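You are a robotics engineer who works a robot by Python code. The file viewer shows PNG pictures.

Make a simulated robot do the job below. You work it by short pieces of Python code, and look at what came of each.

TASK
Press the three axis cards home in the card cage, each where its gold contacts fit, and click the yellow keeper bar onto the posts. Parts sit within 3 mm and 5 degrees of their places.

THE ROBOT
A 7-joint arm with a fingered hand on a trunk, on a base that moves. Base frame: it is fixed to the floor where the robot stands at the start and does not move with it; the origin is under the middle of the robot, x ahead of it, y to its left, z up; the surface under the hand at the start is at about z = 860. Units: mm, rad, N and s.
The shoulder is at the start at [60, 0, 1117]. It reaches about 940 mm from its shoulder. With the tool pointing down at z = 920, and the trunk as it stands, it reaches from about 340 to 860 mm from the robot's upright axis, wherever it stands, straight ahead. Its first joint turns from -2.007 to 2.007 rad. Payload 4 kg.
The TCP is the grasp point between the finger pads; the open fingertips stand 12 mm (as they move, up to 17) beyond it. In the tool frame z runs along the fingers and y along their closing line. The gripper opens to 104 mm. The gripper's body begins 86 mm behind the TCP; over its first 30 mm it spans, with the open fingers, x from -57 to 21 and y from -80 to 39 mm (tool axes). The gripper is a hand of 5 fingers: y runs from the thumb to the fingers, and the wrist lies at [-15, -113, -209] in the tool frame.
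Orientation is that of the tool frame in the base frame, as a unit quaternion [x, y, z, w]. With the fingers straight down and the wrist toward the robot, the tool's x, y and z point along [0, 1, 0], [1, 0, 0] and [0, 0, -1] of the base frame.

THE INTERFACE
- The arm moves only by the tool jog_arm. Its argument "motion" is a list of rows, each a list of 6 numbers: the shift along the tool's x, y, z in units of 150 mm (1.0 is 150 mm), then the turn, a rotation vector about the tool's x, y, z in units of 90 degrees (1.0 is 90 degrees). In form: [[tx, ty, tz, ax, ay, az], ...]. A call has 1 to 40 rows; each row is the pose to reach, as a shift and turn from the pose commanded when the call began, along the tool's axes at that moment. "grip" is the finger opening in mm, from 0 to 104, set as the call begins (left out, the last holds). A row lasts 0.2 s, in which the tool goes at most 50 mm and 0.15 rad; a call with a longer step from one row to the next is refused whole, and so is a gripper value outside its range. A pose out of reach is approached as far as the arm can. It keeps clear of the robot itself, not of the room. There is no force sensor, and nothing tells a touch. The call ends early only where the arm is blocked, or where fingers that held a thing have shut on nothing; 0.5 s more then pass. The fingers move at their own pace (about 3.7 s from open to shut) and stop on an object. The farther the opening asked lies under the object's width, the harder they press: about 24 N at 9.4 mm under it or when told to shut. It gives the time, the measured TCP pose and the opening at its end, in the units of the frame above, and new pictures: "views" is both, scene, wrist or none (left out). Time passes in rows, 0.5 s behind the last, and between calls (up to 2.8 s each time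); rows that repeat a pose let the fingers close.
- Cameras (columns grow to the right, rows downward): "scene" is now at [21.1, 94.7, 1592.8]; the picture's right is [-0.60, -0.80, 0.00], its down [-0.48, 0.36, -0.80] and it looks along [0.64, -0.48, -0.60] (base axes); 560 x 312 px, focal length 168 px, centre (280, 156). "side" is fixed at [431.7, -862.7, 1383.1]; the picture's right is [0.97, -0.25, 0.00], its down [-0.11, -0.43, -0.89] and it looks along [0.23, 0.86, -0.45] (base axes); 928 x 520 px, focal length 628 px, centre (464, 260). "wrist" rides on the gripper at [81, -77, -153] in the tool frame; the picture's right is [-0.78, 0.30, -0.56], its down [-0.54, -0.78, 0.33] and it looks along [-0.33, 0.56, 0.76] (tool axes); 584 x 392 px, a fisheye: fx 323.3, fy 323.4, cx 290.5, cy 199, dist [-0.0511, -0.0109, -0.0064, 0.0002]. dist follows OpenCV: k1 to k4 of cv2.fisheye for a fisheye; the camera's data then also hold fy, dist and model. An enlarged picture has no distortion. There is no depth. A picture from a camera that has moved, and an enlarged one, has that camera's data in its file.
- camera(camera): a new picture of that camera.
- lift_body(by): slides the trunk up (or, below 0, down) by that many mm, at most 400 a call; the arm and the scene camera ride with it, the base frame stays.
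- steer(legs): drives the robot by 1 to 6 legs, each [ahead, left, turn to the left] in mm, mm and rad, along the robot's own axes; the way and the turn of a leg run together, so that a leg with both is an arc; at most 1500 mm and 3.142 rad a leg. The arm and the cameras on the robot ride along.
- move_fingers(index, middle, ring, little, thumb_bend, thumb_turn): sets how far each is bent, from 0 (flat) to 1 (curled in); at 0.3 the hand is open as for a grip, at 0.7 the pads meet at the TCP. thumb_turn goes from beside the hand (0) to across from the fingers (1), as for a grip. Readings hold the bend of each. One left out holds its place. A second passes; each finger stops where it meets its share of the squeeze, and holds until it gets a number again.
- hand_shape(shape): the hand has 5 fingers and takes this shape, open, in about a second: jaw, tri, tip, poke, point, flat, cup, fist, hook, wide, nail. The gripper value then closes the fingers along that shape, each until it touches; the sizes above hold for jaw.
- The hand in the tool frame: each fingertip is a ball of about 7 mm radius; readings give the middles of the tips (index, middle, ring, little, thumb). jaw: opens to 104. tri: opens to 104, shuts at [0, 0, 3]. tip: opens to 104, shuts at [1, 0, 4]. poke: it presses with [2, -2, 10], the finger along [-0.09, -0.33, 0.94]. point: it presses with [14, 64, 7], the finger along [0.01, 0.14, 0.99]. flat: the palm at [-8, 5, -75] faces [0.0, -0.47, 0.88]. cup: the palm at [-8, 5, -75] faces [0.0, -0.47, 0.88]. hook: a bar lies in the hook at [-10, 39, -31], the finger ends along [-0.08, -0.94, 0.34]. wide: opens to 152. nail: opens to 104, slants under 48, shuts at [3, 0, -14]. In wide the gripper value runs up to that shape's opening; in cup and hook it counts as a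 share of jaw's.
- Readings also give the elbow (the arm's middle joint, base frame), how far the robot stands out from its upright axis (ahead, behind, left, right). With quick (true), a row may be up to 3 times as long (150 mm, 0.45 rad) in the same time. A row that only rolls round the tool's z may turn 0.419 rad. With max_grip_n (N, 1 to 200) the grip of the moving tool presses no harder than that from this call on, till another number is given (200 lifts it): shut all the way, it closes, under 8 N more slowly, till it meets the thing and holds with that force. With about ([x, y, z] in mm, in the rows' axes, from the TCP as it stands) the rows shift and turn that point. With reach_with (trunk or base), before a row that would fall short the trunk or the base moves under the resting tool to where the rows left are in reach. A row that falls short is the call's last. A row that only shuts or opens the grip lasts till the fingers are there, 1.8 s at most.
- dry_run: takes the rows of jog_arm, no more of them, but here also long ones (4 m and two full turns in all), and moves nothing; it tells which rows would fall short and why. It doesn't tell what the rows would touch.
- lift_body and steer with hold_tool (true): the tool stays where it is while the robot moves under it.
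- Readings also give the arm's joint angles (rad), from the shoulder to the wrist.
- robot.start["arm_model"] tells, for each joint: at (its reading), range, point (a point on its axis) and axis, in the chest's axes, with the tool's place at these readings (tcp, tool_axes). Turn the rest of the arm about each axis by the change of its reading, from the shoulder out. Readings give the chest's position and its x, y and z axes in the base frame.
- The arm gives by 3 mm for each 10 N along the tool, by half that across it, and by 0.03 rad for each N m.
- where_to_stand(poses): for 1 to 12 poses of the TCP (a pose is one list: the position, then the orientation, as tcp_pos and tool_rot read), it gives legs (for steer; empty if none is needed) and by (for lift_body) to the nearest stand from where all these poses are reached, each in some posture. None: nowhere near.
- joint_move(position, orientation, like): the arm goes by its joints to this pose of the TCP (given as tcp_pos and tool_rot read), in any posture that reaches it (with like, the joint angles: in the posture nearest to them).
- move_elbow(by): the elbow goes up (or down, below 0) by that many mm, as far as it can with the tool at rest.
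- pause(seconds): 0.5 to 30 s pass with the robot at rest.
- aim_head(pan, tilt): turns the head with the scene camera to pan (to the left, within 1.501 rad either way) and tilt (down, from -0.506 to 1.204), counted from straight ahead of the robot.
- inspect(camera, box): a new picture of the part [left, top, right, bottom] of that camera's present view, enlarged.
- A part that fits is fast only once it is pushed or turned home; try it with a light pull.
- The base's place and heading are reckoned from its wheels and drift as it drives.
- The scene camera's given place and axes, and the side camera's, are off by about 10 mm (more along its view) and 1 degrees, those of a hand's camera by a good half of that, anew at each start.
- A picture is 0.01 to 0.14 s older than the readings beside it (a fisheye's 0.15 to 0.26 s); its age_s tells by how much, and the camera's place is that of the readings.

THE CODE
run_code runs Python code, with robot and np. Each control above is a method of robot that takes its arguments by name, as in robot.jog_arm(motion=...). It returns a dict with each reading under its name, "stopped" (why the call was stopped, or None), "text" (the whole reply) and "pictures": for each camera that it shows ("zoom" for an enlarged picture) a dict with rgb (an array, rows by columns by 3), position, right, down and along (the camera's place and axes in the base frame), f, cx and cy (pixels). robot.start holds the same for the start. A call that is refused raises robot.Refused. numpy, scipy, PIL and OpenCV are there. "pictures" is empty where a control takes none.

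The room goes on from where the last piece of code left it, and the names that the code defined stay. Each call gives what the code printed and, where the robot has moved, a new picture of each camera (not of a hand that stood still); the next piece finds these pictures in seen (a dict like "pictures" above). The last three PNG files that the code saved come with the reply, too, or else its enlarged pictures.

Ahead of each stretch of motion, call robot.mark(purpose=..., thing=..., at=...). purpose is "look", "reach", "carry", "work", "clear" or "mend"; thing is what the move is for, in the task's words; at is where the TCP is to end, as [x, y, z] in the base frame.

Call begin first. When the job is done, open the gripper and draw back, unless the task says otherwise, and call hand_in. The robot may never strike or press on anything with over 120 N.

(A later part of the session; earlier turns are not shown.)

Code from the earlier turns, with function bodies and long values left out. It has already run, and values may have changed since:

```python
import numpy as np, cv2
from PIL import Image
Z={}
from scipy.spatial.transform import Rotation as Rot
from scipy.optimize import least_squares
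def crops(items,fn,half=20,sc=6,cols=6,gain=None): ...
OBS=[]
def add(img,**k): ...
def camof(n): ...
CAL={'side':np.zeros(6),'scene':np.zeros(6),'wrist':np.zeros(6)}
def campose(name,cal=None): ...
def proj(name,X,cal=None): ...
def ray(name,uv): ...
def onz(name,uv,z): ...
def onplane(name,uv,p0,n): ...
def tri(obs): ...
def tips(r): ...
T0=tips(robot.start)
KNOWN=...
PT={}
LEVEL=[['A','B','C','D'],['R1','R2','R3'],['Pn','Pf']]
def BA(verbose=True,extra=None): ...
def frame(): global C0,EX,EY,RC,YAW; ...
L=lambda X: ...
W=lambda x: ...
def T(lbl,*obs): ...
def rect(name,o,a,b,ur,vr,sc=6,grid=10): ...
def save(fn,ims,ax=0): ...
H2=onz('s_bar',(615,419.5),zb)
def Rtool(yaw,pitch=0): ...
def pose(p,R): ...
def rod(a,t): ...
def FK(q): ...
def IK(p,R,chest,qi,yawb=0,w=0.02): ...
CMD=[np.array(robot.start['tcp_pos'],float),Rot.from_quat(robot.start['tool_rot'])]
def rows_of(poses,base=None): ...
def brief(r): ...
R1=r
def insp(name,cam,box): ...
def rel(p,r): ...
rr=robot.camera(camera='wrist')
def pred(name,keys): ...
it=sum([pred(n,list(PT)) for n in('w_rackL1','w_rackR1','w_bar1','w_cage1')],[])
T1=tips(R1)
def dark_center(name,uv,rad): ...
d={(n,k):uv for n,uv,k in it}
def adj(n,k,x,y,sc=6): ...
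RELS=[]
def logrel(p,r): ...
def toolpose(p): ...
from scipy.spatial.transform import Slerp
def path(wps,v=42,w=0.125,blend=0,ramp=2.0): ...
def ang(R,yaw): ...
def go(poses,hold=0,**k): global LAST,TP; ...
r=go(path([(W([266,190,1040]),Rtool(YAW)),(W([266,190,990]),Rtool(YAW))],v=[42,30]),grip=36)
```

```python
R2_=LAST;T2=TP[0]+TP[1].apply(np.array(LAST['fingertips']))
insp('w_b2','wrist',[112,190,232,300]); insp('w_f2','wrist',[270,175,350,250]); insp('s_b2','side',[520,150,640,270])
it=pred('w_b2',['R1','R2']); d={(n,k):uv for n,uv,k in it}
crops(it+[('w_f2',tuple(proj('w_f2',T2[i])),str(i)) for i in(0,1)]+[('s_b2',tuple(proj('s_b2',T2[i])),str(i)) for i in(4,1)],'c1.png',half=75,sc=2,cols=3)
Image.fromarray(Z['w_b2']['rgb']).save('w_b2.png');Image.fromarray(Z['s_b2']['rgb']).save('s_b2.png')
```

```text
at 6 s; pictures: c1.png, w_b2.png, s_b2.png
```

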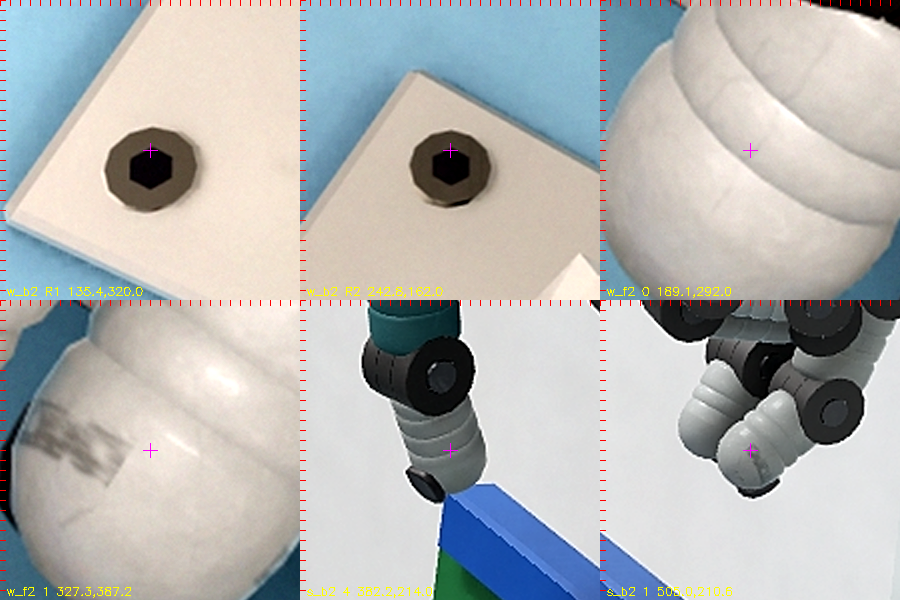

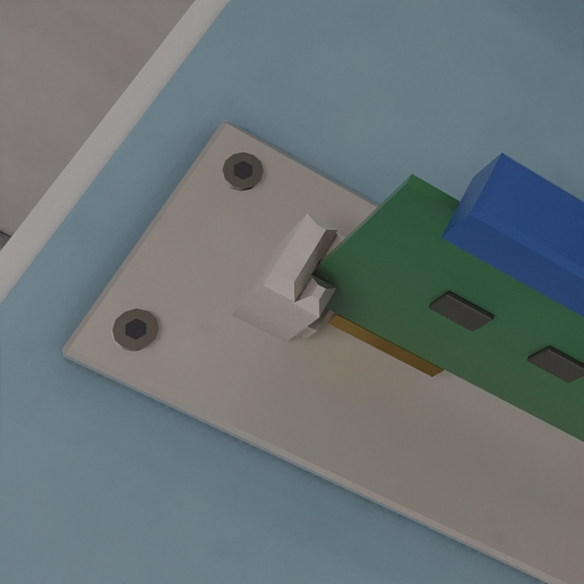

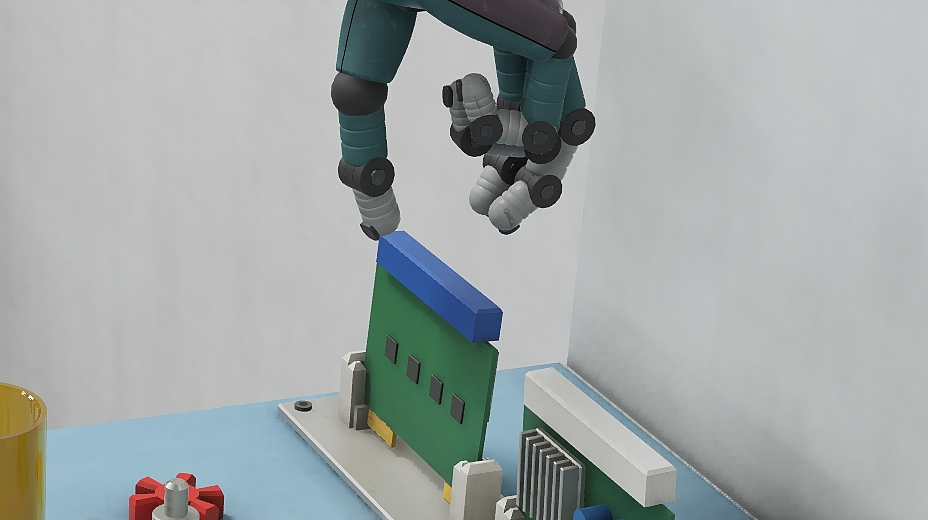

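```python
adj('w_b2','R1',1,19,2);adj('w_b2','R2',1,17,2)
add('w_blue',bLfb=(255,174),bLbt=(287,125),bTL=(236,143));add('s_blue',bLfb=(376,88),bLbt=(414,48));add('w_b2',bLfb=(443,237),bLbt=(502,153),bTL=(412,175))
KNOWN.append(('s_b2',tuple(proj('s_b2',T2[4])+np.array([-1.5,3])),T2[4],1.0));KNOWN.append(('s_b2',tuple(proj('s_b2',T2[1])+np.array([0,3])),T2[1],1.0))
BA();frame()
for k in PT: print(k,L(PT[k]).round(1))
Image.fromarray(Z['w_f2']['rgb']).save('w_f2.png')
```

```text
cost 18.849640317840795 159
side [-4.7 -5.3 -0.4] [ 0.33 -0.48 -0.13]
scene [-16.6   4.   -4.1] [0.9  0.22 0.28]
wrist [-2.9  3.2  4.5] [-0.15  0.   -0.18]
A [532.6 -18.5 869.9] [0.5 0.6 0.6] [0.19, 0.13, 0.29, 0.02]
B [704.4 -10.6 869.9] [0.5 0.6 0.6] [0.07, 0.23, 0.56, 0.09]
C [ 711.  -152.5  870. ] [0.5 0.6 0.6] [0.12, 0.22, 0.17]
D [ 539.2 -160.4  870. ] [0.6 0.7 0.6] [0.05, 0.07, 0.03, 0.12]
H1 [ 615.4 -235.6  868.8] [0.6 0.7 0.6] [0.11, 0.22, 0.1, 0.03]
H2 [ 662.8 -384.4  868.8] [0.7 0.9 0.6] [0.07, 0.1]
Pf [699.8 -81.8 978.6] [0.5 0.6 0.5] [0.15, 0.3, 0.22, 0.64]
Pn [544.  -88.9 978.7] [0.5 0.6 0.5] [0.17, 0.16, 0.18]
R1 [854.5 191.1 867.2] [0.5 0.6 0.7] [0.04, 0.13, 0.2, 0.24, 0.3]
R2 [892.4 192.8 867.2] [0.5 0.6 0.7] [0.15, 0.17, 0.23, 0.28]
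R3 [ 876.  -260.1  867.2] [0.6 0.7 0.7] [0.13, 0.05, 0.19, 0.08]
bLbt [884.9 162.3 958.7] [0.5 0.6 0.7] [0.37, 0.34, 0.55]
bLfb [872.5 161.9 946.5] [0.5 0.5 0.7] [0.06, 0.09, 0.12]
bTL [878.6 171.4 945.9] [0.8 0.5 1.1] [0.13, 0.13]
[('s_hand', [0.0, 0.4]), ('s_hand', [-0.6, 0.2]), ('s_hand', [-0.1, -0.4]), ('w_thumb', [0.3, -0.1]), ('w_fing', [-0.6, 1.0]), ('w_fing', [-0.9, -0.4]), ('w_fing', [-0.4, 1.2]), ('sc_cards', [0.5, 0.9]), ('s_hand1', [0.8, 0.1]), ('s_hand1', [1.2, -0.6]), ('s_hand1', [0.1, -0.5]), ('s_b2', [1.1, -1.0]), ('s_b2', [0.5, -1.0])]
C0 [621.8 -85.5   0. ] yaw 2.64
A [-86.   71.  869.9]
B [ 86.   71.  869.9]
C [ 86. -71. 870.]
D [-86. -71. 870.]
H1 [ -13.3 -149.6  868.8]
Pf [ 78.1   0.1 978.6]
Pn [-77.9   0.2 978.7]
R1 [245.2 265.6 867.2]
R2 [283.1 265.6 867.2]
R3 [ 245.9 -186.2  867.2]
R4 [ 282.4 -185.7  868.3]
H2 [  27.1 -300.5  868.8]
bLbt [274.3 235.4 958.7]
bLfb [261.9 235.6 946.5]
bTL [268.4 244.8 945.9]
at 6 s; pictures: w_f2.png
```

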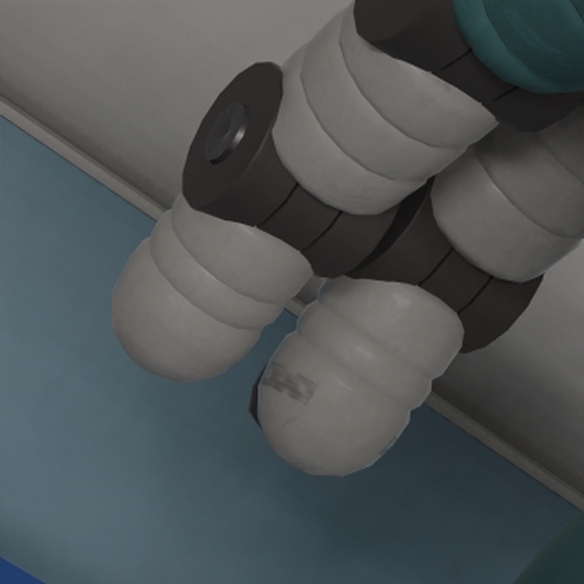

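```python
r=go(path([(W([264.2,190.3,957]),Rtool(YAW))],v=20),grip=28)
r=go([tuple(CMD)],grip=0)
insp('s_b3','side',[520,165,640,280]); insp('w_b3','wrist',[140,150,360,330])
```

```text
rows 4 t 7.2 cmd [264.2 190.3 957. ] cam [264.55 188.02 956.44] read [264.8 189.3 958. ] rot err [ 0.14  0.04 -0.26] grip 25.9
  tips [[8.1, 19.9, 4.5], [-8.9, 20.6, 4.5], [-25.5, -6.7, -54.9], [-36.7, -7.3, -61.5], [-0.1, -21.0, 3.3]] q [-0.237, 0.834, -0.117, 1.295, 0.005, 0.372, 0.143] chest [156.1, 1.6, 1117.6]
rows 1 t 8.8 cmd [264.2 190.3 957. ] cam [264.69 188.19 956.46] read [264.9 189.4 957.8] rot err [ 0.15 -0.02 -0.26] grip 5.6
  tips [[8.0, 9.1, 4.6], [-6.6, 10.6, 2.6], [-25.1, -6.4, -60.0], [-36.2, -6.4, -66.8], [1.1, -11.0, 3.1]] q [-0.237, 0.834, -0.117, 1.297, 0.005, 0.37, 0.143] chest [156.1, 1.7, 1117.6]
at 9 s; pictures: scene, wrist, side, s_b3.png, w_b3.png
```

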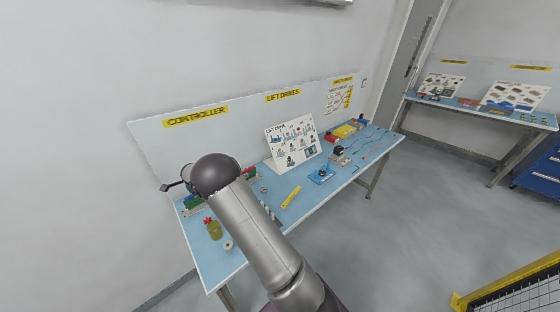

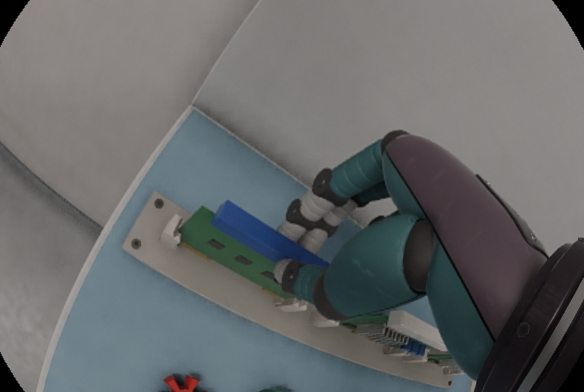

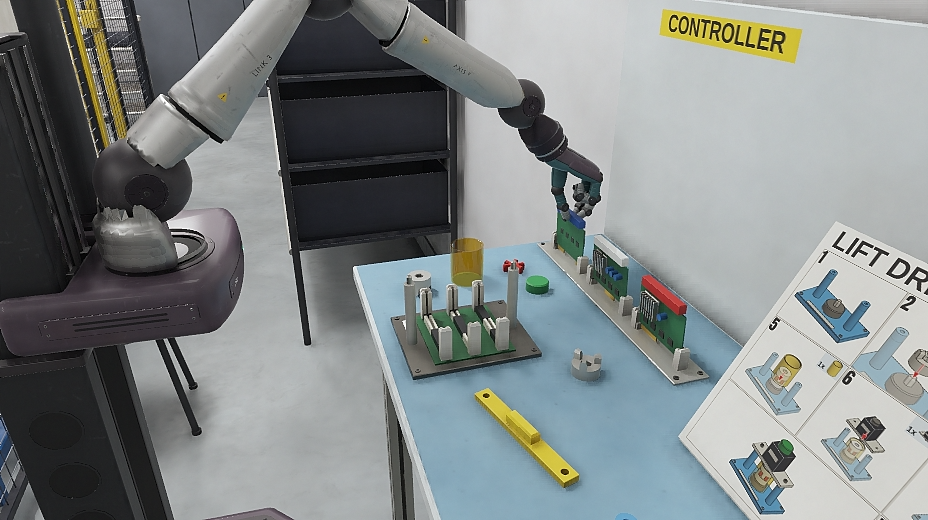

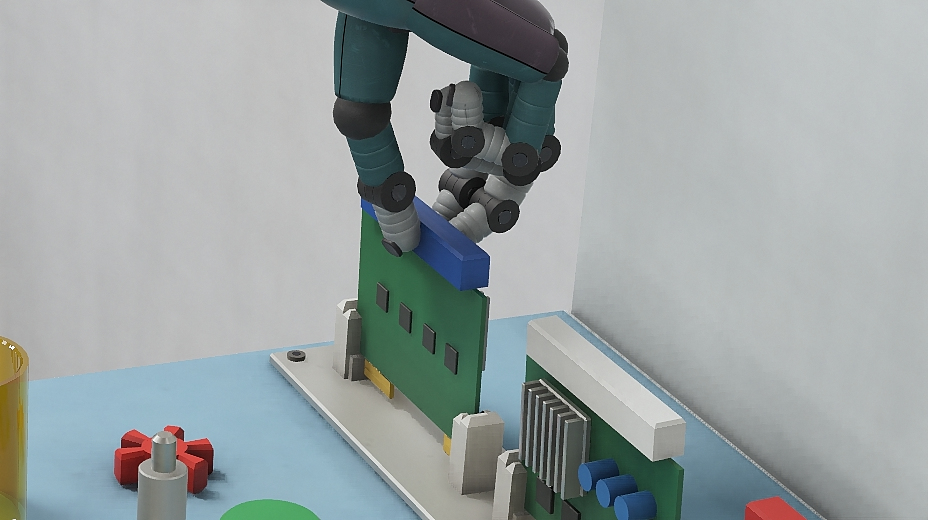

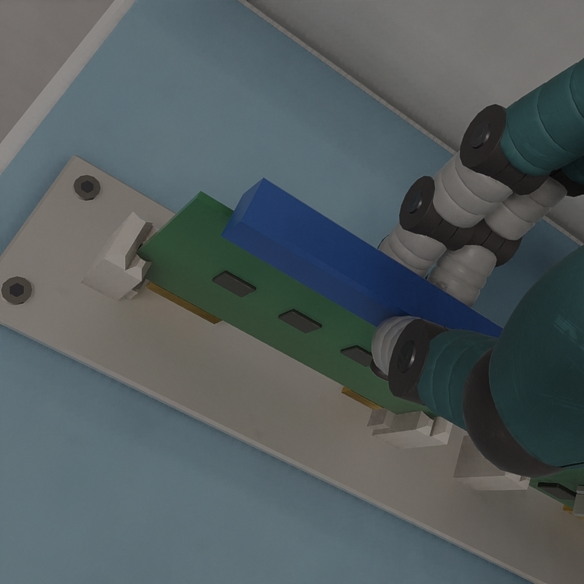

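```python
def rows_of(poses,base=None):
    p0,R0=base or CMD; out=[];prev=np.zeros(3)
    for p,R in poses:
        rv=(R0.inv()*R).as_rotvec(); a=np.linalg.norm(rv)
        if a>2:
            alt=rv*(a-2*np.pi)/a
            if np.linalg.norm(alt-prev)<np.linalg.norm(rv-prev): rv=alt
        prev=rv
        out.append(list(map(float,np.concatenate([R0.inv().apply(np.array(p)-p0)/150,rv/(np.pi/2)]))))
    return out
ps=path([(W([264.2,190.3,995]),Rtool(YAW)),(W([264.2,190.3,1030]),Rtool(YAW)),(W([190,150,1090]),Rtool(YAW-np.pi*.25)),(W([100,90,1095]),Rtool(YAW-np.pi*.55)),(W([5,5,1090]),Rtool(YAW-np.pi*.92)),(W([0,0,1030]),Rtool(YAW-np.pi))],v=[16,30,40,40,40,25],w=0.125)
dr=robot.dry_run(motion=rows_of(ps)); print(len(ps),dr['text'])
if 'every row is in reach' in dr['text']:
    robot.mark(purpose='carry',thing='blue axis card',at=W([0,0,968]).tolist())
    r=go(ps)
    insp('s_b4','side',[385,190,545,370]); insp('w_b4','wrist',[140,170,360,380])
```

```text
32 every row is in reach
fingertips at the last pose, as now bent (base frame): [[612.0, -95.0, 1026.0], [611.0, -80.0, 1027.0], [627.0, -61.0, 1090.0], [627.0, -50.0, 1097.0], [633.0, -87.0, 1027.0]]
rows 32 t 15.9 cmd [   0.    0. 1030.] cam [   2.07   -2.56 1031.41] read [   2.    -2.3 1031.1] rot err [-0.16 -0.13 -0.03] grip 5.9
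  tips [[8.0, 9.1, 4.6], [-10.5, 9.4, 2.4], [-24.5, -3.7, -64.9], [-36.7, -4.7, -71.0], [-0.7, -11.0, 3.5]] q [-0.489, 0.918, -1.087, 1.384, 0.417, 1.826, 2.471] chest [155.8, 1.5, 1117.6]
at 16 s; pictures: scene, wrist, side, s_b4.png, w_b4.png
```

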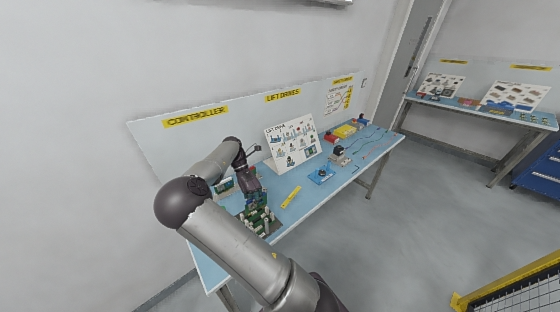

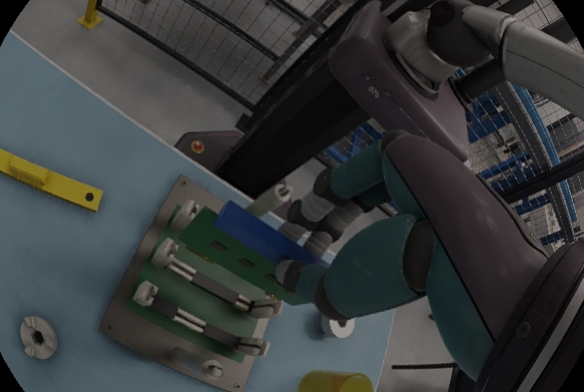

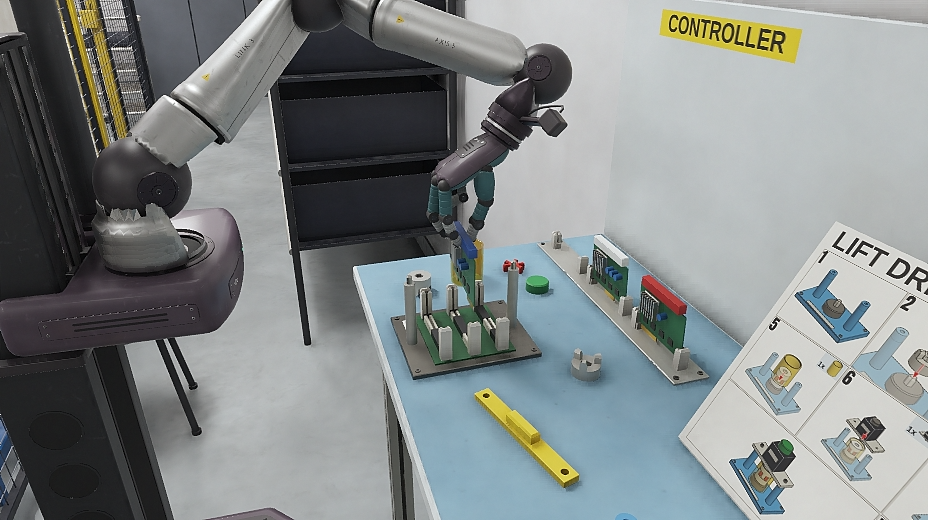

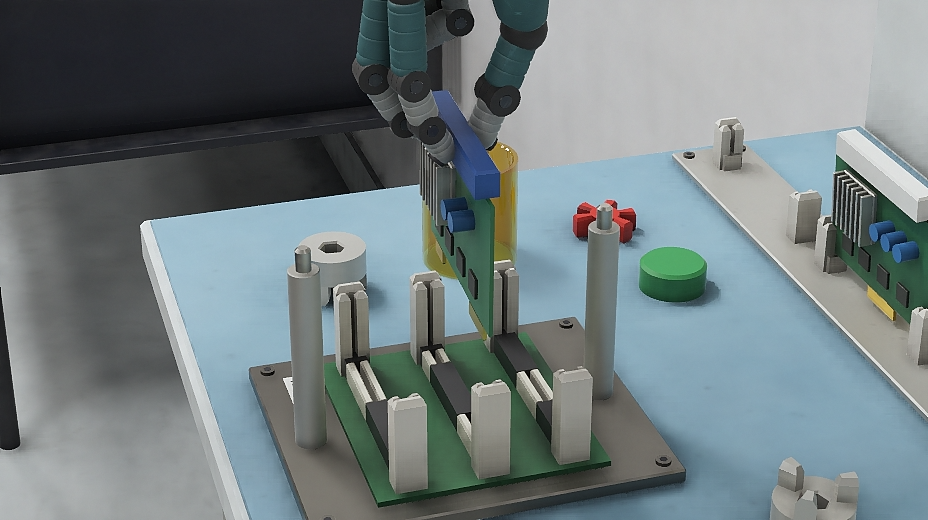

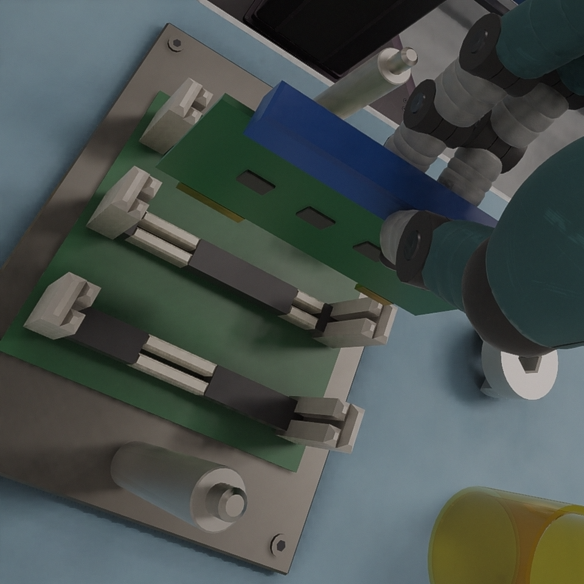

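```python
insp('s_c4','side',[420,215,520,335]); insp('w_c4a','wrist',[150,170,260,280]); insp('w_c4b','wrist',[225,265,335,392]); insp('w_c4c','wrist',[85,270,175,350]);insp('w_c4d','wrist',[60,170,120,225])
insp('sc_c4','scene',[215,185,305,240])
it=sum([pred(n,['A','B','C','D','Pn','Pf','H1']) for n in('w_b4','w_c4a','w_c4b','w_c4c','w_c4d')],[]); d={(n,k):uv for n,uv,k in it}
crops(it,'c1.png',half=40,sc=3,cols=4)
def show(name,fn=None,up=1,gain=True):
    im=Z[name]['rgb'].astype(float)
    if gain: im=255*np.clip(im/np.percentile(im,99.7),0,1)**0.75
    im=cv2.resize(im.astype(np.uint8),None,fx=up,fy=up,interpolation=cv2.INTER_CUBIC)
    if fn: Image.fromarray(im).save(fn)
    return im
save('v1.png',[show('w_c4a'),show('w_c4b')],1); show('s_c4','v2.png')
```

```text
at 16 s; pictures: c1.png, v1.png, v2.png
```

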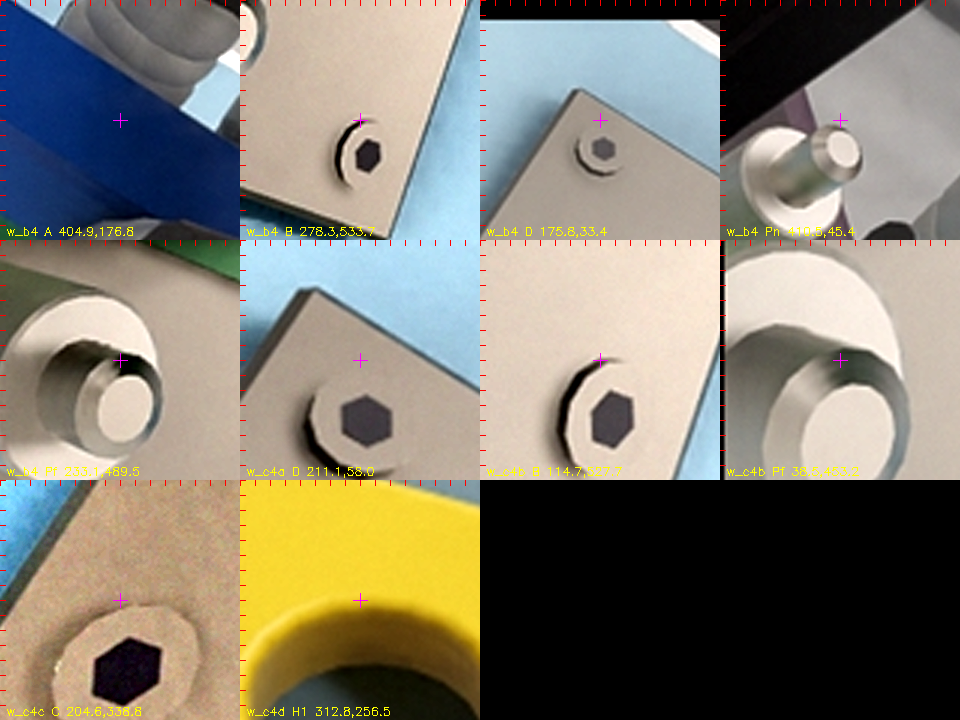

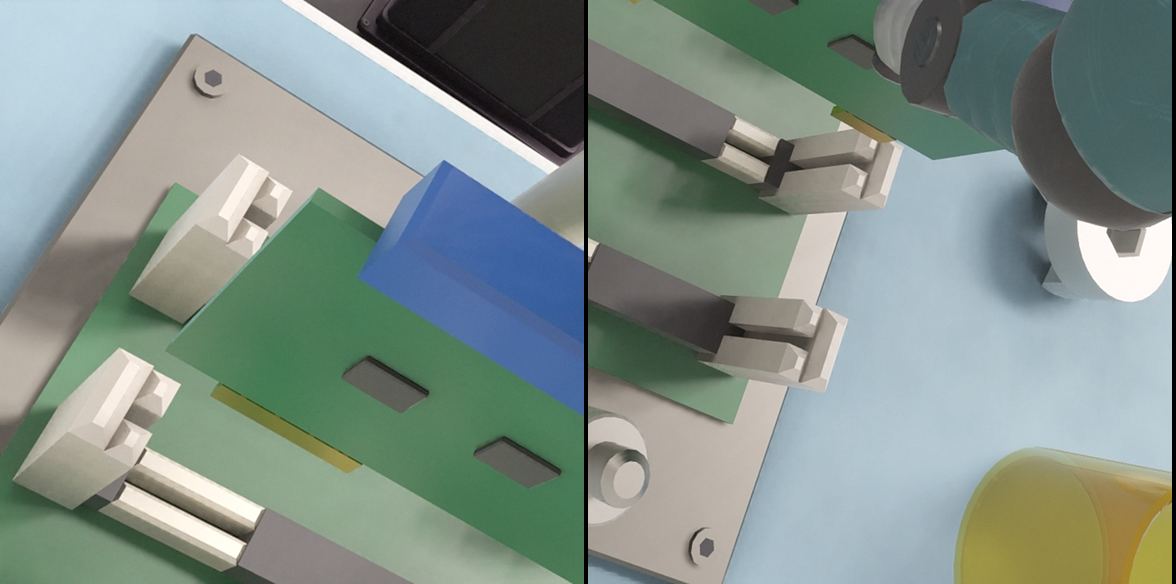

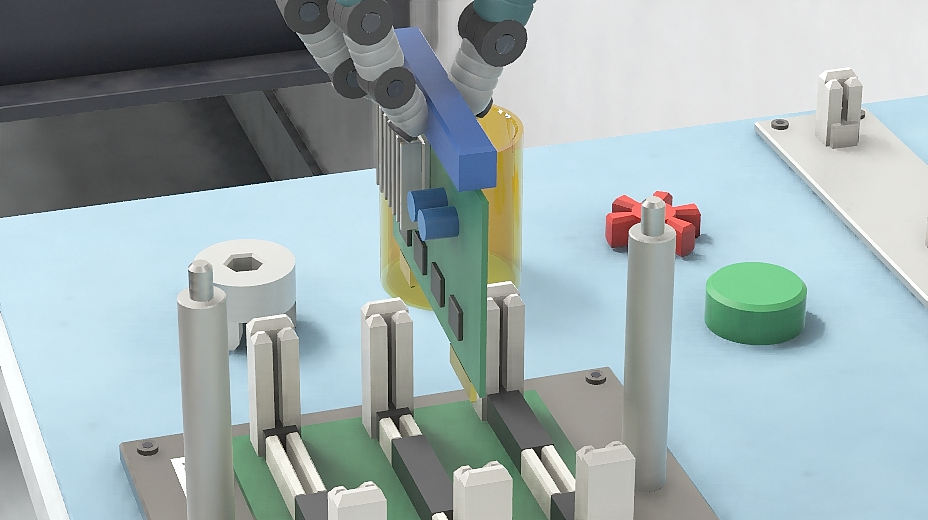

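```python
adj('w_b4','Pn',3,28,3);adj('w_b4','Pf',5,49,3);adj('w_c4a','D',6,61,3);adj('w_c4b','B',12,59,3);adj('w_c4c','C',7,71,3)
VC={}
def vkey(name): return tuple(np.round(Z[name]['position'],1))
def campose(name,cal=None):
    p=Z[name]; cal=cal or CAL; c=cal[camof(name)]
    if camof(name)!='side': c=c+cal.get(vkey(name),0)
    if '_R' not in p:
        R=np.array([p['right'],p['down'],p['along']]).T
        U,_,Vt=np.linalg.svd(R); p['_R']=U@Vt
    R=p['_R']
    return R@cv2.Rodrigues(np.array(c[3:],float))[0], np.array(p['position'])+R@c[:3]
def mmres(n,uv,X,cal=None):
    R,t=campose(n,cal); return (proj(n,X,cal)-uv)*((X-t)@R[:,2])/Z[n]['f']
def BA(verbose=True):
    names=sorted({o[2] for o in OBS if sum(q[2]==o[2] for q in OBS)>1})
    ks=['side','scene','wrist']+sorted({vkey(o[0]) for o in OBS if camof(o[0])=='wrist'}); n0=6*len(ks)
    x0=np.concatenate([CAL.get(k,np.zeros(6)) for k in ks]+[tri([(o[0],o[1]) for o in OBS if o[2]==n])[0] for n in names])
    def unp(x): return {k:x[6*i:6*i+6] for i,k in enumerate(ks)},{n:x[n0+3*i:n0+3+3*i] for i,n in enumerate(names)}
    def res(x):
        cal,P=unp(x); r=[]
        for n,uv,k in OBS:
            if k in P: r+=list(mmres(n,uv,P[k],cal)/(0.5 if camof(n)=='scene' or k[0]=='b' else 0.15))
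        for n,uv,X,s in KNOWN: r+=list(mmres(n,uv,X,{k:cal[k] for k in ks[:3]})/s)
        for c,st,sr in(('side',8,.012),('scene',8,.012),('wrist',4,.007)):
            r+=list(cal[c][:3]/np.array([st,st,st*1.6]))+list(cal[c][3:]/sr)
        for k in ks[3:]: r+=list(cal[k][:3]/1.0)+list(cal[k][3:]/0.003)
        for Lv in LEVEL:
            zs=np.array([P[k][2] for k in Lv if k in P]); r+=list((zs-zs.mean())/0.05)
        r.append((np.linalg.norm(P['A']-P['C'])-np.linalg.norm(P['B']-P['D']))/0.05)
        r+=list((P['A']+P['C']-P['B']-P['D'])/0.05)
        r+=list(((P['Pn']+P['Pf'])/2-(P['A']+P['B']+P['C']+P['D'])/4)[:2]/0.05)
        return np.array(r)
    s=least_squares(res,x0,x_scale=np.array(([1]*3+[.002]*3)*len(ks)+[1]*(len(x0)-n0)),loss='soft_l1',f_scale=2)
    cal,P=unp(s.x); CAL.update(cal); PT.update(P); frame()
    print('cost',s.cost,len(s.fun))
    for c in cal: print(np.array(c),cal[c][:3].round(1),np.degrees(cal[c][3:]).round(2))
    for i,n in enumerate(names): print(n,L(P[n]).round(1),[round(float(np.linalg.norm(mmres(a,uv,P[k],cal))),2) for a,uv,k in OBS if k==n])
    print([(n,mmres(n,uv,X,{k:cal[k] for k in ks[:3]}).round(1).tolist()) for n,uv,X,s in KNOWN])
BA()
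T('handle end, thumb side, bottom',('w_c4a',(358,275)),('s_c4',(496,187)))
T('handle end, finger side, top',('w_c4a',(444,160)),('s_c4',(460,154)))
T('board top corner',('w_c4a',(316,191)),('s_c4',(485.5,202)))
T('board bottom corner',('w_c4a',(168,349)),('s_c4',(483.5,398)))
```

```text
C0 [622.93 -84.53   0.  ] yaw 2.73
cost 21.024638593204543 193
side [-4.4 -5.5  0.3] [ 0.34 -0.46 -0.21]
scene [-15.4   3.3  -4. ] [0.86 0.07 0.28]
wrist [-2.8  3.6  4.5] [ 0.01 -0.15 -0.07]
[ 457.    73.3 1379.9] [ 0.5 -0.4  0.1] [-0.    0.03 -0.1 ]
[ 611.    73.2 1379.6] [-0.2  0.6 -0.5] [ 0.12  0.1  -0.05]
[ 704.2 -165.  1184.7] [ 0.3 -2.   0.4] [ 0.04 -0.02  0.03]
[ 799.6  193.4 1143.8] [ 0.  -1.3 -0.1] [ 0.16 -0.04  0.09]
A [-86.   71.  869.6] [0.1, 0.1, 0.29, 0.09]
B [ 86.   71.  869.6] [0.09, 0.09, 0.44, 0.05, 0.02]
C [ 86.  -71.  869.6] [0.16, 0.15, 0.13, 0.06]
D [-86.  -71.  869.6] [0.06, 0.12, 0.06, 0.08, 0.03]
H1 [ -13.3 -149.5  868.2] [0.08, 0.21, 0.07, 0.03]
H2 [  27.2 -300.2  868.1] [0.06, 0.06]
Pf [ 78.   -0.  978.5] [0.06, 0.25, 0.22, 0.2, 0.09]
Pn [-78.    0.  978.5] [0.07, 0.12, 0.08, 0.02]
R1 [246.1 266.2 866.8] [0.02, 0.02, 0.14, 0.03, 0.01]
R2 [284.2 266.2 866.8] [0.05, 0.09, 0.03, 0.02]
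R3 [ 246.2 -186.2  866.8] [0.05, 0.03, 0.24, 0.03]
bLbt [275.  235.6 958.7] [0.38, 0.2, 0.44]
bLfb [262.6 235.8 946.3] [0.1, 0.08, 0.03]
bTL [269.3 245.1 945.8] [0.15, 0.15]
[('s_hand', [-0.5, 0.2]), ('s_hand', [-1.0, 0.2]), ('s_hand', [-0.6, -0.4]), ('w_thumb', [0.6, 0.0]), ('w_fing', [-0.2, 1.1]), ('w_fing', [-0.6, -0.3]), ('w_fing', [0.1, 1.3]), ('sc_cards', [0.9, 1.2]), ('s_hand1', [0.4, 0.1]), ('s_hand1', [0.9, -0.3]), ('s_hand1', [-0.2, -0.3]), ('s_b2', [0.5, -0.6]), ('s_b2', [-0.0, -0.5])]
handle end, thumb side, bottom [   4.4  -52.2 1018.7] [0.35, 0.35]
handle end, finger side, top [  -7.1  -52.2 1031.5] [0.31, 0.31]
board top corner [  -1.8  -61.  1018.7] [0.39, 0.39]
board bottom corner [ -1.2 -58.6 948.2] [0.41, 0.41]
at 16 s; pictures: none, as the robot has not moved
```

```python
HL=54.9
def fitpose(obs,x0):
    def f(x): return np.concatenate([mmres(n,np.array(uv),W(x[:3]+Rot.from_rotvec(x[3:]).apply(m))) for n,uv,m in obs])
    s=least_squares(f,x0,loss='soft_l1',f_scale=.4); print('pts: pos',s.x[:3].round(2),'deg',np.degrees(s.x[3:]).round(2),'res',np.abs(s.fun).reshape(-1,2).max(1).round(1)); return s.x
# card frame: origin at middle of board's lower edge, cage-aligned axes
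def boxedges(lo,hi):
    E=[]
    for a in range(3):
        b,c=[i for i in range(3) if i!=a]
        for u in(lo[b],hi[b]):
            for v in(lo[c],hi[c]):
                p=np.zeros(3);q=np.zeros(3);p[a],q[a]=lo[a],hi[a];p[b]=q[b]=u;p[c]=q[c]=v;E.append((p,q))
    return E
CARD=boxedges([-1,-HL,0],[1,HL,70])+boxedges([-6,-46,70],[6,46,84])
def overlay(name,items,up=1):
    im=show(name,up=up).copy()
    for E,x,col in items:
        for p,q in E:
            a,b=[(proj(name,W(x[:3]+Rot.from_rotvec(x[3:]).apply(m)))+.5)*up-.5 for m in(p,q)]
            cv2.line(im,tuple((a*16).astype(int)),tuple((b*16).astype(int)),col,1,cv2.LINE_AA,4)
    return im
obs=[('w_c4a',(358,275),[6,-46,70]),('s_c4',(496,187),[6,-46,70]),('s_c4',(459,191),[-6,-46,70]),('w_c4a',(318,188),[-1,-HL,70]),('s_c4',(488,201),[1,-HL,70]),
('w_c4a',(167,350),[1,-HL,0]),('s_c4',(481,398),[-1,-HL,0]),('w_c4b',(345,159),[1,HL,0]),('s_c4',(418,28),[5.3,45.3,84]),('w_c4a',(444,160),[-5.3,-45.3,84])]
xc=fitpose(obs,np.array([0,0,948,0,0,0.]))
save('v1.png',[overlay(n,[(CARD,xc,(255,0,0))]) for n in('w_c4a','w_c4b')],1); save('v2.png',[overlay('s_c4',[(CARD,xc,(255,0,0))],2)[:900,600:1200]])
print(L(TP[0]),L(CMD[0]))
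```

```text
pts: pos [ -0.25  -3.88 950.35] deg [ 1.93  0.22 -1.74] res [0.5 0.2 0.3 0.3 0.2 0.4 1.2 0.3 1.1 0.4]
[   0.89350943   -3.47860384 1031.40630284] [  -1.17268886   -0.91616767 1030.        ]
at 16 s; pictures: v1.png, v2.png
```

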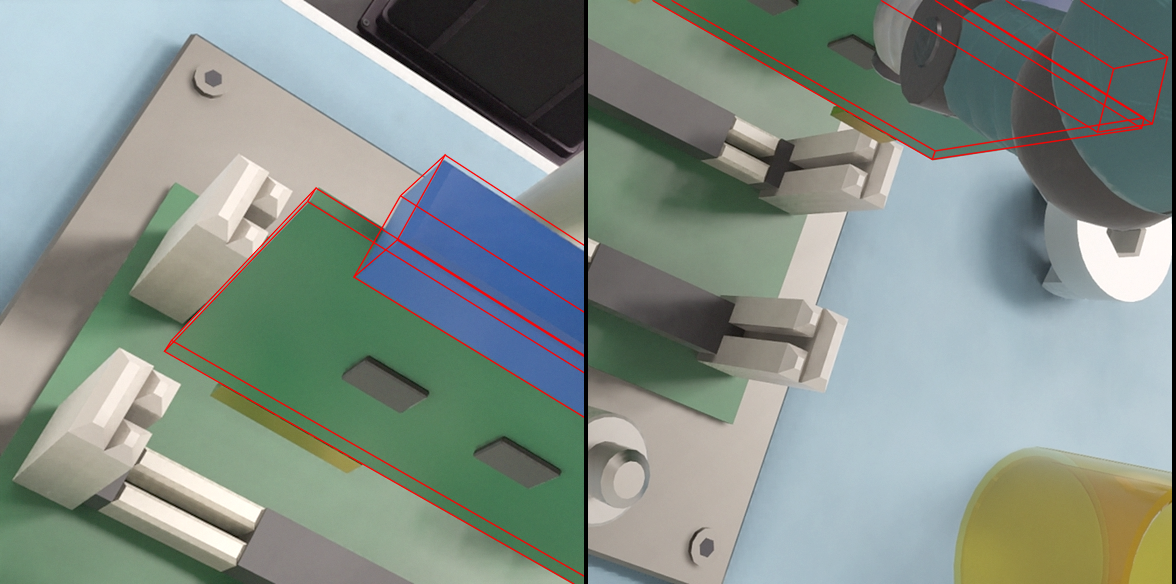

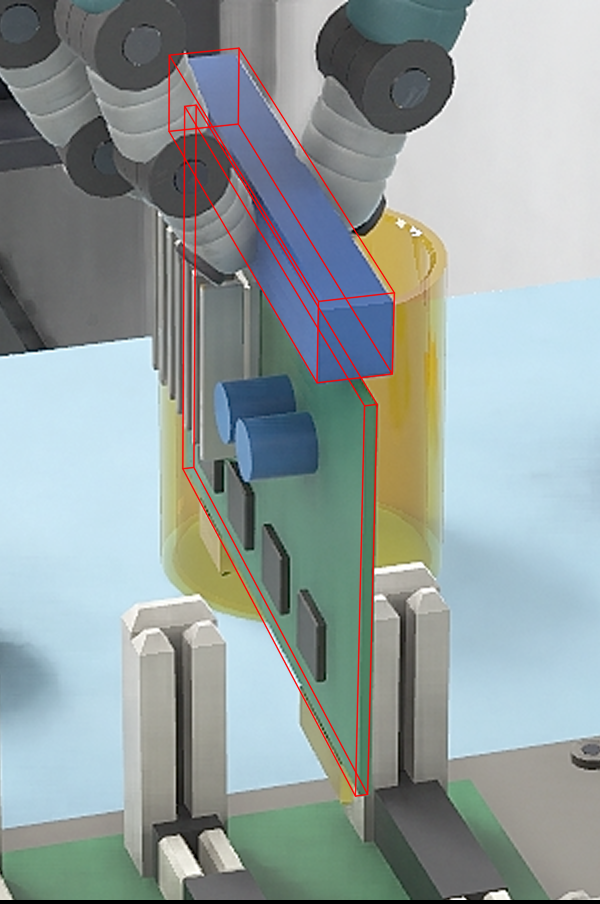

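```python
def grasp_from(x):
    global GR
    Rc=Rot.from_matrix(RC)*Rot.from_rotvec(x[3:]); GR=(Rc.inv().apply(CMD[0]-W(x[:3])),Rc.inv()*CMD[1])
def tcp_for(pos,deg=(0,0,0)):
    Rc=Rot.from_matrix(RC)*Rot.from_rotvec(np.radians(deg)); return W(pos)+Rc.apply(GR[0]),Rc*GR[1]
from scipy.ndimage import map_coordinates, gaussian_filter
def edgefit(edges,x0,rng=(2.0,1.0,0.6),n=14):
    x=np.array(x0,float)
    for rg in rng:
        M=[]
        for name,p,q in edges:
            if '_g' not in Z[name]: Z[name]['_g']=gaussian_filter(Z[name]['rgb'].astype(float),(1,1,0))
            im=Z[name]['_g'];h,w=im.shape[:2]
            ms=np.array(p,float)+np.linspace(0,1,n)[:,None]*(np.array(q,float)-p)
            X=W(x[:3]+Rot.from_rotvec(x[3:]).apply(ms)); uv=proj(name,X); t=uv[-1]-uv[0]; t/=np.linalg.norm(t); nn=np.array([-t[1],t[0]])
            R,c=campose(name); k=Z[name]['f']/((X[0]-c)@R[:,2]); s=np.arange(-rg*k-1,rg*k+1.01,.25)
            for m,u in zip(ms,uv):
                if not(5<u[0]<w-5 and 5<u[1]<h-5): continue
                pr=np.mean([np.stack([map_coordinates(im[...,ch],[u[1]+s*nn[1]+j*t[1],u[0]+s*nn[0]+j*t[0]],order=1) for ch in range(3)],1) for j in(-2,0,2)],0)
                g=np.linalg.norm(pr[4:]-pr[:-4],axis=1); i=g.argmax()
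                if 0<i<len(g)-1 and g[i]>3: M.append((name,m,u+s[i+2]*nn,nn,k,(name,tuple(p),tuple(q))))
        def f(x):
            R=Rot.from_rotvec(x[3:]).as_matrix(); return np.array([(proj(a,W(x[:3]+R@m))-u)@nn/k for a,m,u,nn,k,_ in M])
        s_=least_squares(f,x,loss='soft_l1',f_scale=.15,x_scale=[1,1,1,.02,.02,.02]); x=s_.x
    print('edges: pos',x[:3].round(2),'deg',np.degrees(x[3:]).round(2),'n',len(M),'/',n*len(edges),'med',np.median(np.abs(s_.fun)).round(2))
    print('  ',[(sum(m[5]==(a,tuple(p),tuple(q)) for m in M),round(float(np.median([r for m,r in zip(M,s_.fun) if m[5]==(a,tuple(p),tuple(q))] or [9])),2)) for a,p,q in edges])
    return x
def edges180(s,wa,wb):
    return [(wa,[1,-53,0],[1,-47,0]),(wa,[1,-18,0],[1,10,0]),(wb,[1,0,0],[1,28,0]),(wb,[1,48,0],[1,54,0]),(wb,[1,HL,2],[1,HL,18]),
     (wa,[-1,-HL,4],[-1,-HL,68]),(wa,[-1,-54,70],[-1,-48,70]),(wa,[6,-44,70.3],[6,-20,70.3]),
     (s,[1,-HL,3],[1,-HL,67]),(s,[-1,-18,0],[-1,25,0]),(s,[6,-46,71],[6,-46,82]),(s,[5.8,-44,83.3],[5.8,-12,83.3]),(s,[5.8,15,83.3],[5.8,44,83.3])]
xe=edgefit(edges180('s_c4','w_c4a','w_c4b'),xc,rng=(.8,.6))
grasp_from(xe)
r=go(path([tcp_for([0,0,926])],v=14))
insp('s_c5','side',[420,230,520,350]); insp('w_c5a','wrist',[140,160,260,280]); insp('w_c5b','wrist',[225,265,335,392]); insp('w_b5','wrist',[85,150,360,392])
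x5=edgefit(edges180('s_c5','w_c5a','w_c5b'),np.array([0,0,926,0,0,0.])) if CAL.setdefault(vkey('w_c5a'),CAL[vkey('w_c4a')].copy()) is not None else None
GUIDES=sum([boxedges([s*1.5 if s>0 else -8,min(e*50.5,e*55.5),881],[8 if s>0 else -1.5,max(e*50.5,e*55.5),921]) for s in(1,-1) for e in(1,-1)],[])
its=[(CARD,x5,(255,0,0)),(GUIDES,np.zeros(6),(0,0,255))]
save('v1.png',[overlay(n,its) for n in('w_c5a','w_c5b')],1); save('v2.png',[overlay('s_c5',its,2)[:1000,600:1200]])
it=sum([pred(n,['B','C','D','Pn','Pf']) for n in('w_b5',)],[]); d={(n,k):uv for n,uv,k in it}
crops(it,'c1.png',half=20,sc=5,cols=5)
```

```text
edges: pos [ -0.06  -3.79 950.58] deg [ 1.73  0.01 -1.63] n 182 / 182 med 0.17
   [(14, 0.21), (14, 0.09), (14, 0.08), (14, -0.01), (14, -0.07), (14, -0.22), (14, 0.08), (14, -0.18), (14, -0.2), (14, -0.23), (14, -0.18), (14, 0.5), (14, 0.18)]
rows 4 t 17.1 cmd [  -1.24    5.24 1005.29] cam [   0.38    2.41 1007.14] read [   0.5    3.5 1006.3] rot err [ 0.02 -0.03 -0.08] grip 5.9
  tips [[8.0, 9.1, 4.6], [-10.5, 9.4, 2.4], [-24.5, -3.7, -64.9], [-36.7, -4.7, -71.0], [-0.7, -11.0, 3.5]] q [-0.518, 0.948, -1.073, 1.421, 0.422, 1.763, 2.482] chest [155.8, 1.5, 1117.6]
edges: pos [ -0.73  -0.14 926.37] deg [ 0.19  0.13 -0.01] n 182 / 182 med 0.14
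   [(14, 0.18), (14, 0.07), (14, 0.07), (14, -0.04), (14, -0.06), (14, -0.14), (14, 0.08), (14, -0.17), (14, -0.2), (14, -0.39), (14, -0.18), (14, 0.41), (14, 0.12)]
at 17 s; pictures: scene, wrist, side, v1.png, v2.png, c1.png
```

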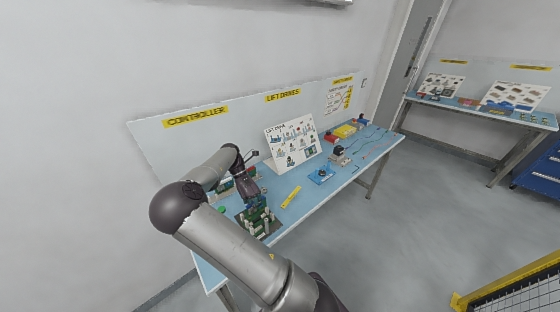

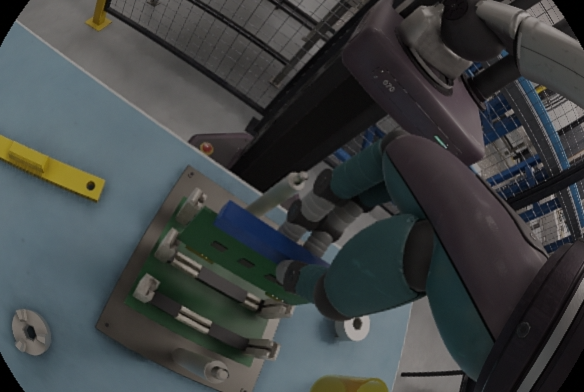

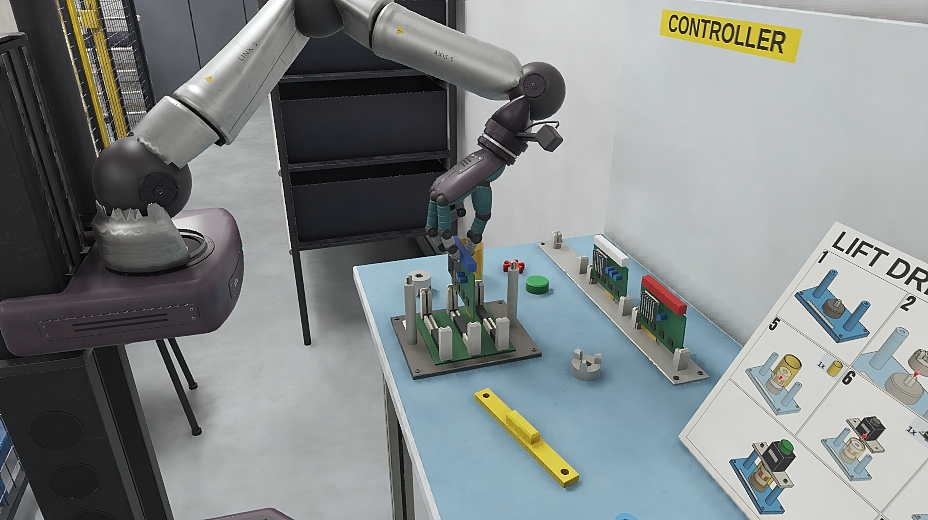

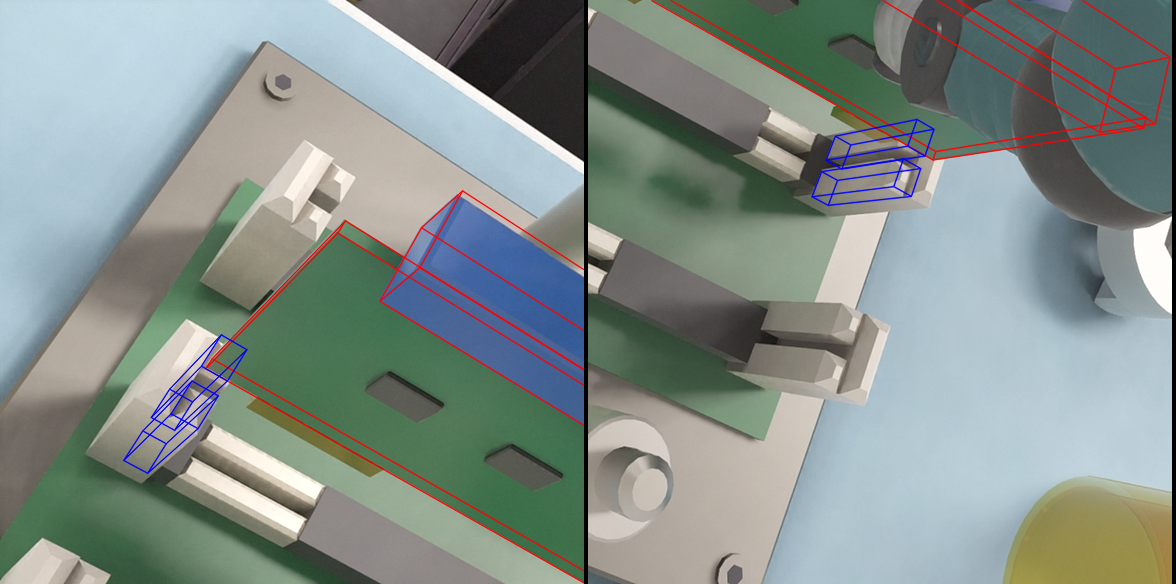

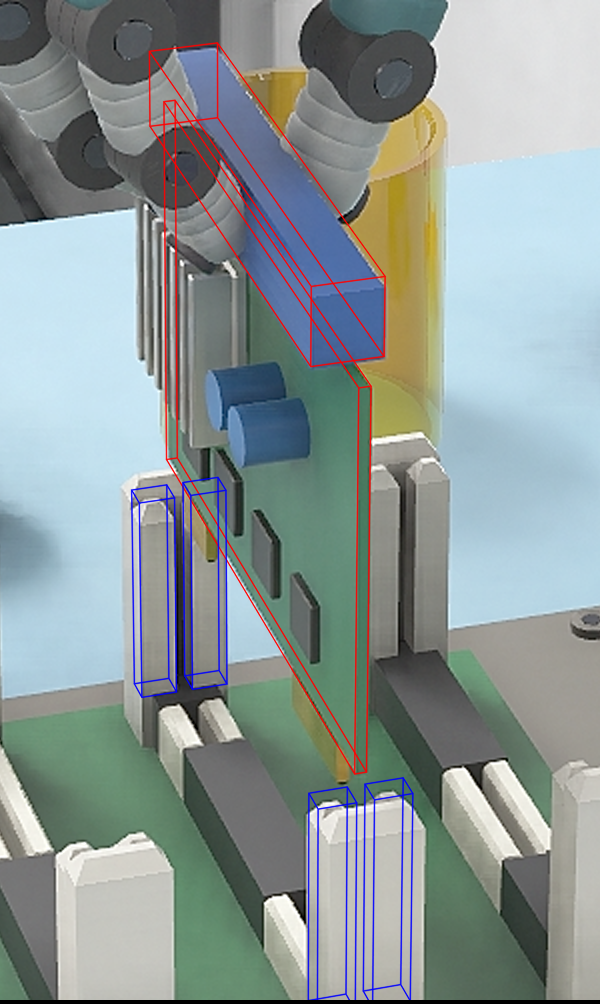

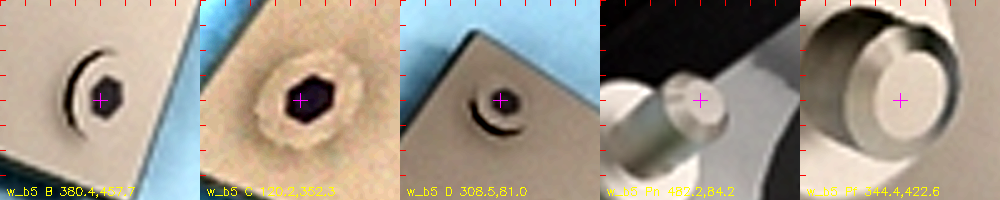

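```python
x5c=x5.copy(); x5c[1]-=0.3; x5c[3:]*=0.5
grasp_from(x5c)
robot.mark(purpose='work',thing='blue axis card',at=tcp_for([0,0,881])[0].tolist())
r=go(path([tcp_for([0,0,922]),tcp_for([0,0,912]),tcp_for([0,0,891]),tcp_for([0,0,877])],v=[5,6,9,4]))
insp('s_c6','side',[420,250,520,365]); insp('w_c6a','wrist',[140,160,260,280]); insp('w_c6b','wrist',[225,265,335,392])
CAL.setdefault(vkey('w_c6a'),CAL[vkey('w_c4a')].copy())
x6=np.array([0,0,881,0,0,0.])
its=[(CARD,x6,(255,0,0))]
save('v1.png',[overlay(n,its) for n in('w_c6a','w_c6b')],1); save('v2.png',[overlay('s_c6',its,2)[:1000,600:1200],show('s_c6',up=2)[:1000,600:1200]],1)
```

```text
rows 11 t 19.4 cmd [ -0.59   5.81 955.91] cam [  0.69   1.73 962.  ] read [ -0.1   2.7 962.9] rot err [-0.16 -0.13 -0.25] grip 7.2
  tips [[4.6, 9.8, 4.3], [-10.5, 9.4, 2.4], [-24.5, -3.7, -64.9], [-36.7, -4.7, -71.0], [-1.4, -11.3, 2.5]] q [-0.506, 1.014, -1.03, 1.45, 0.469, 1.676, 2.491] chest [154.8, 1.7, 1117.8]
at 19 s; pictures: scene, wrist, side, w_c6b.png, v1.png, v2.png
```

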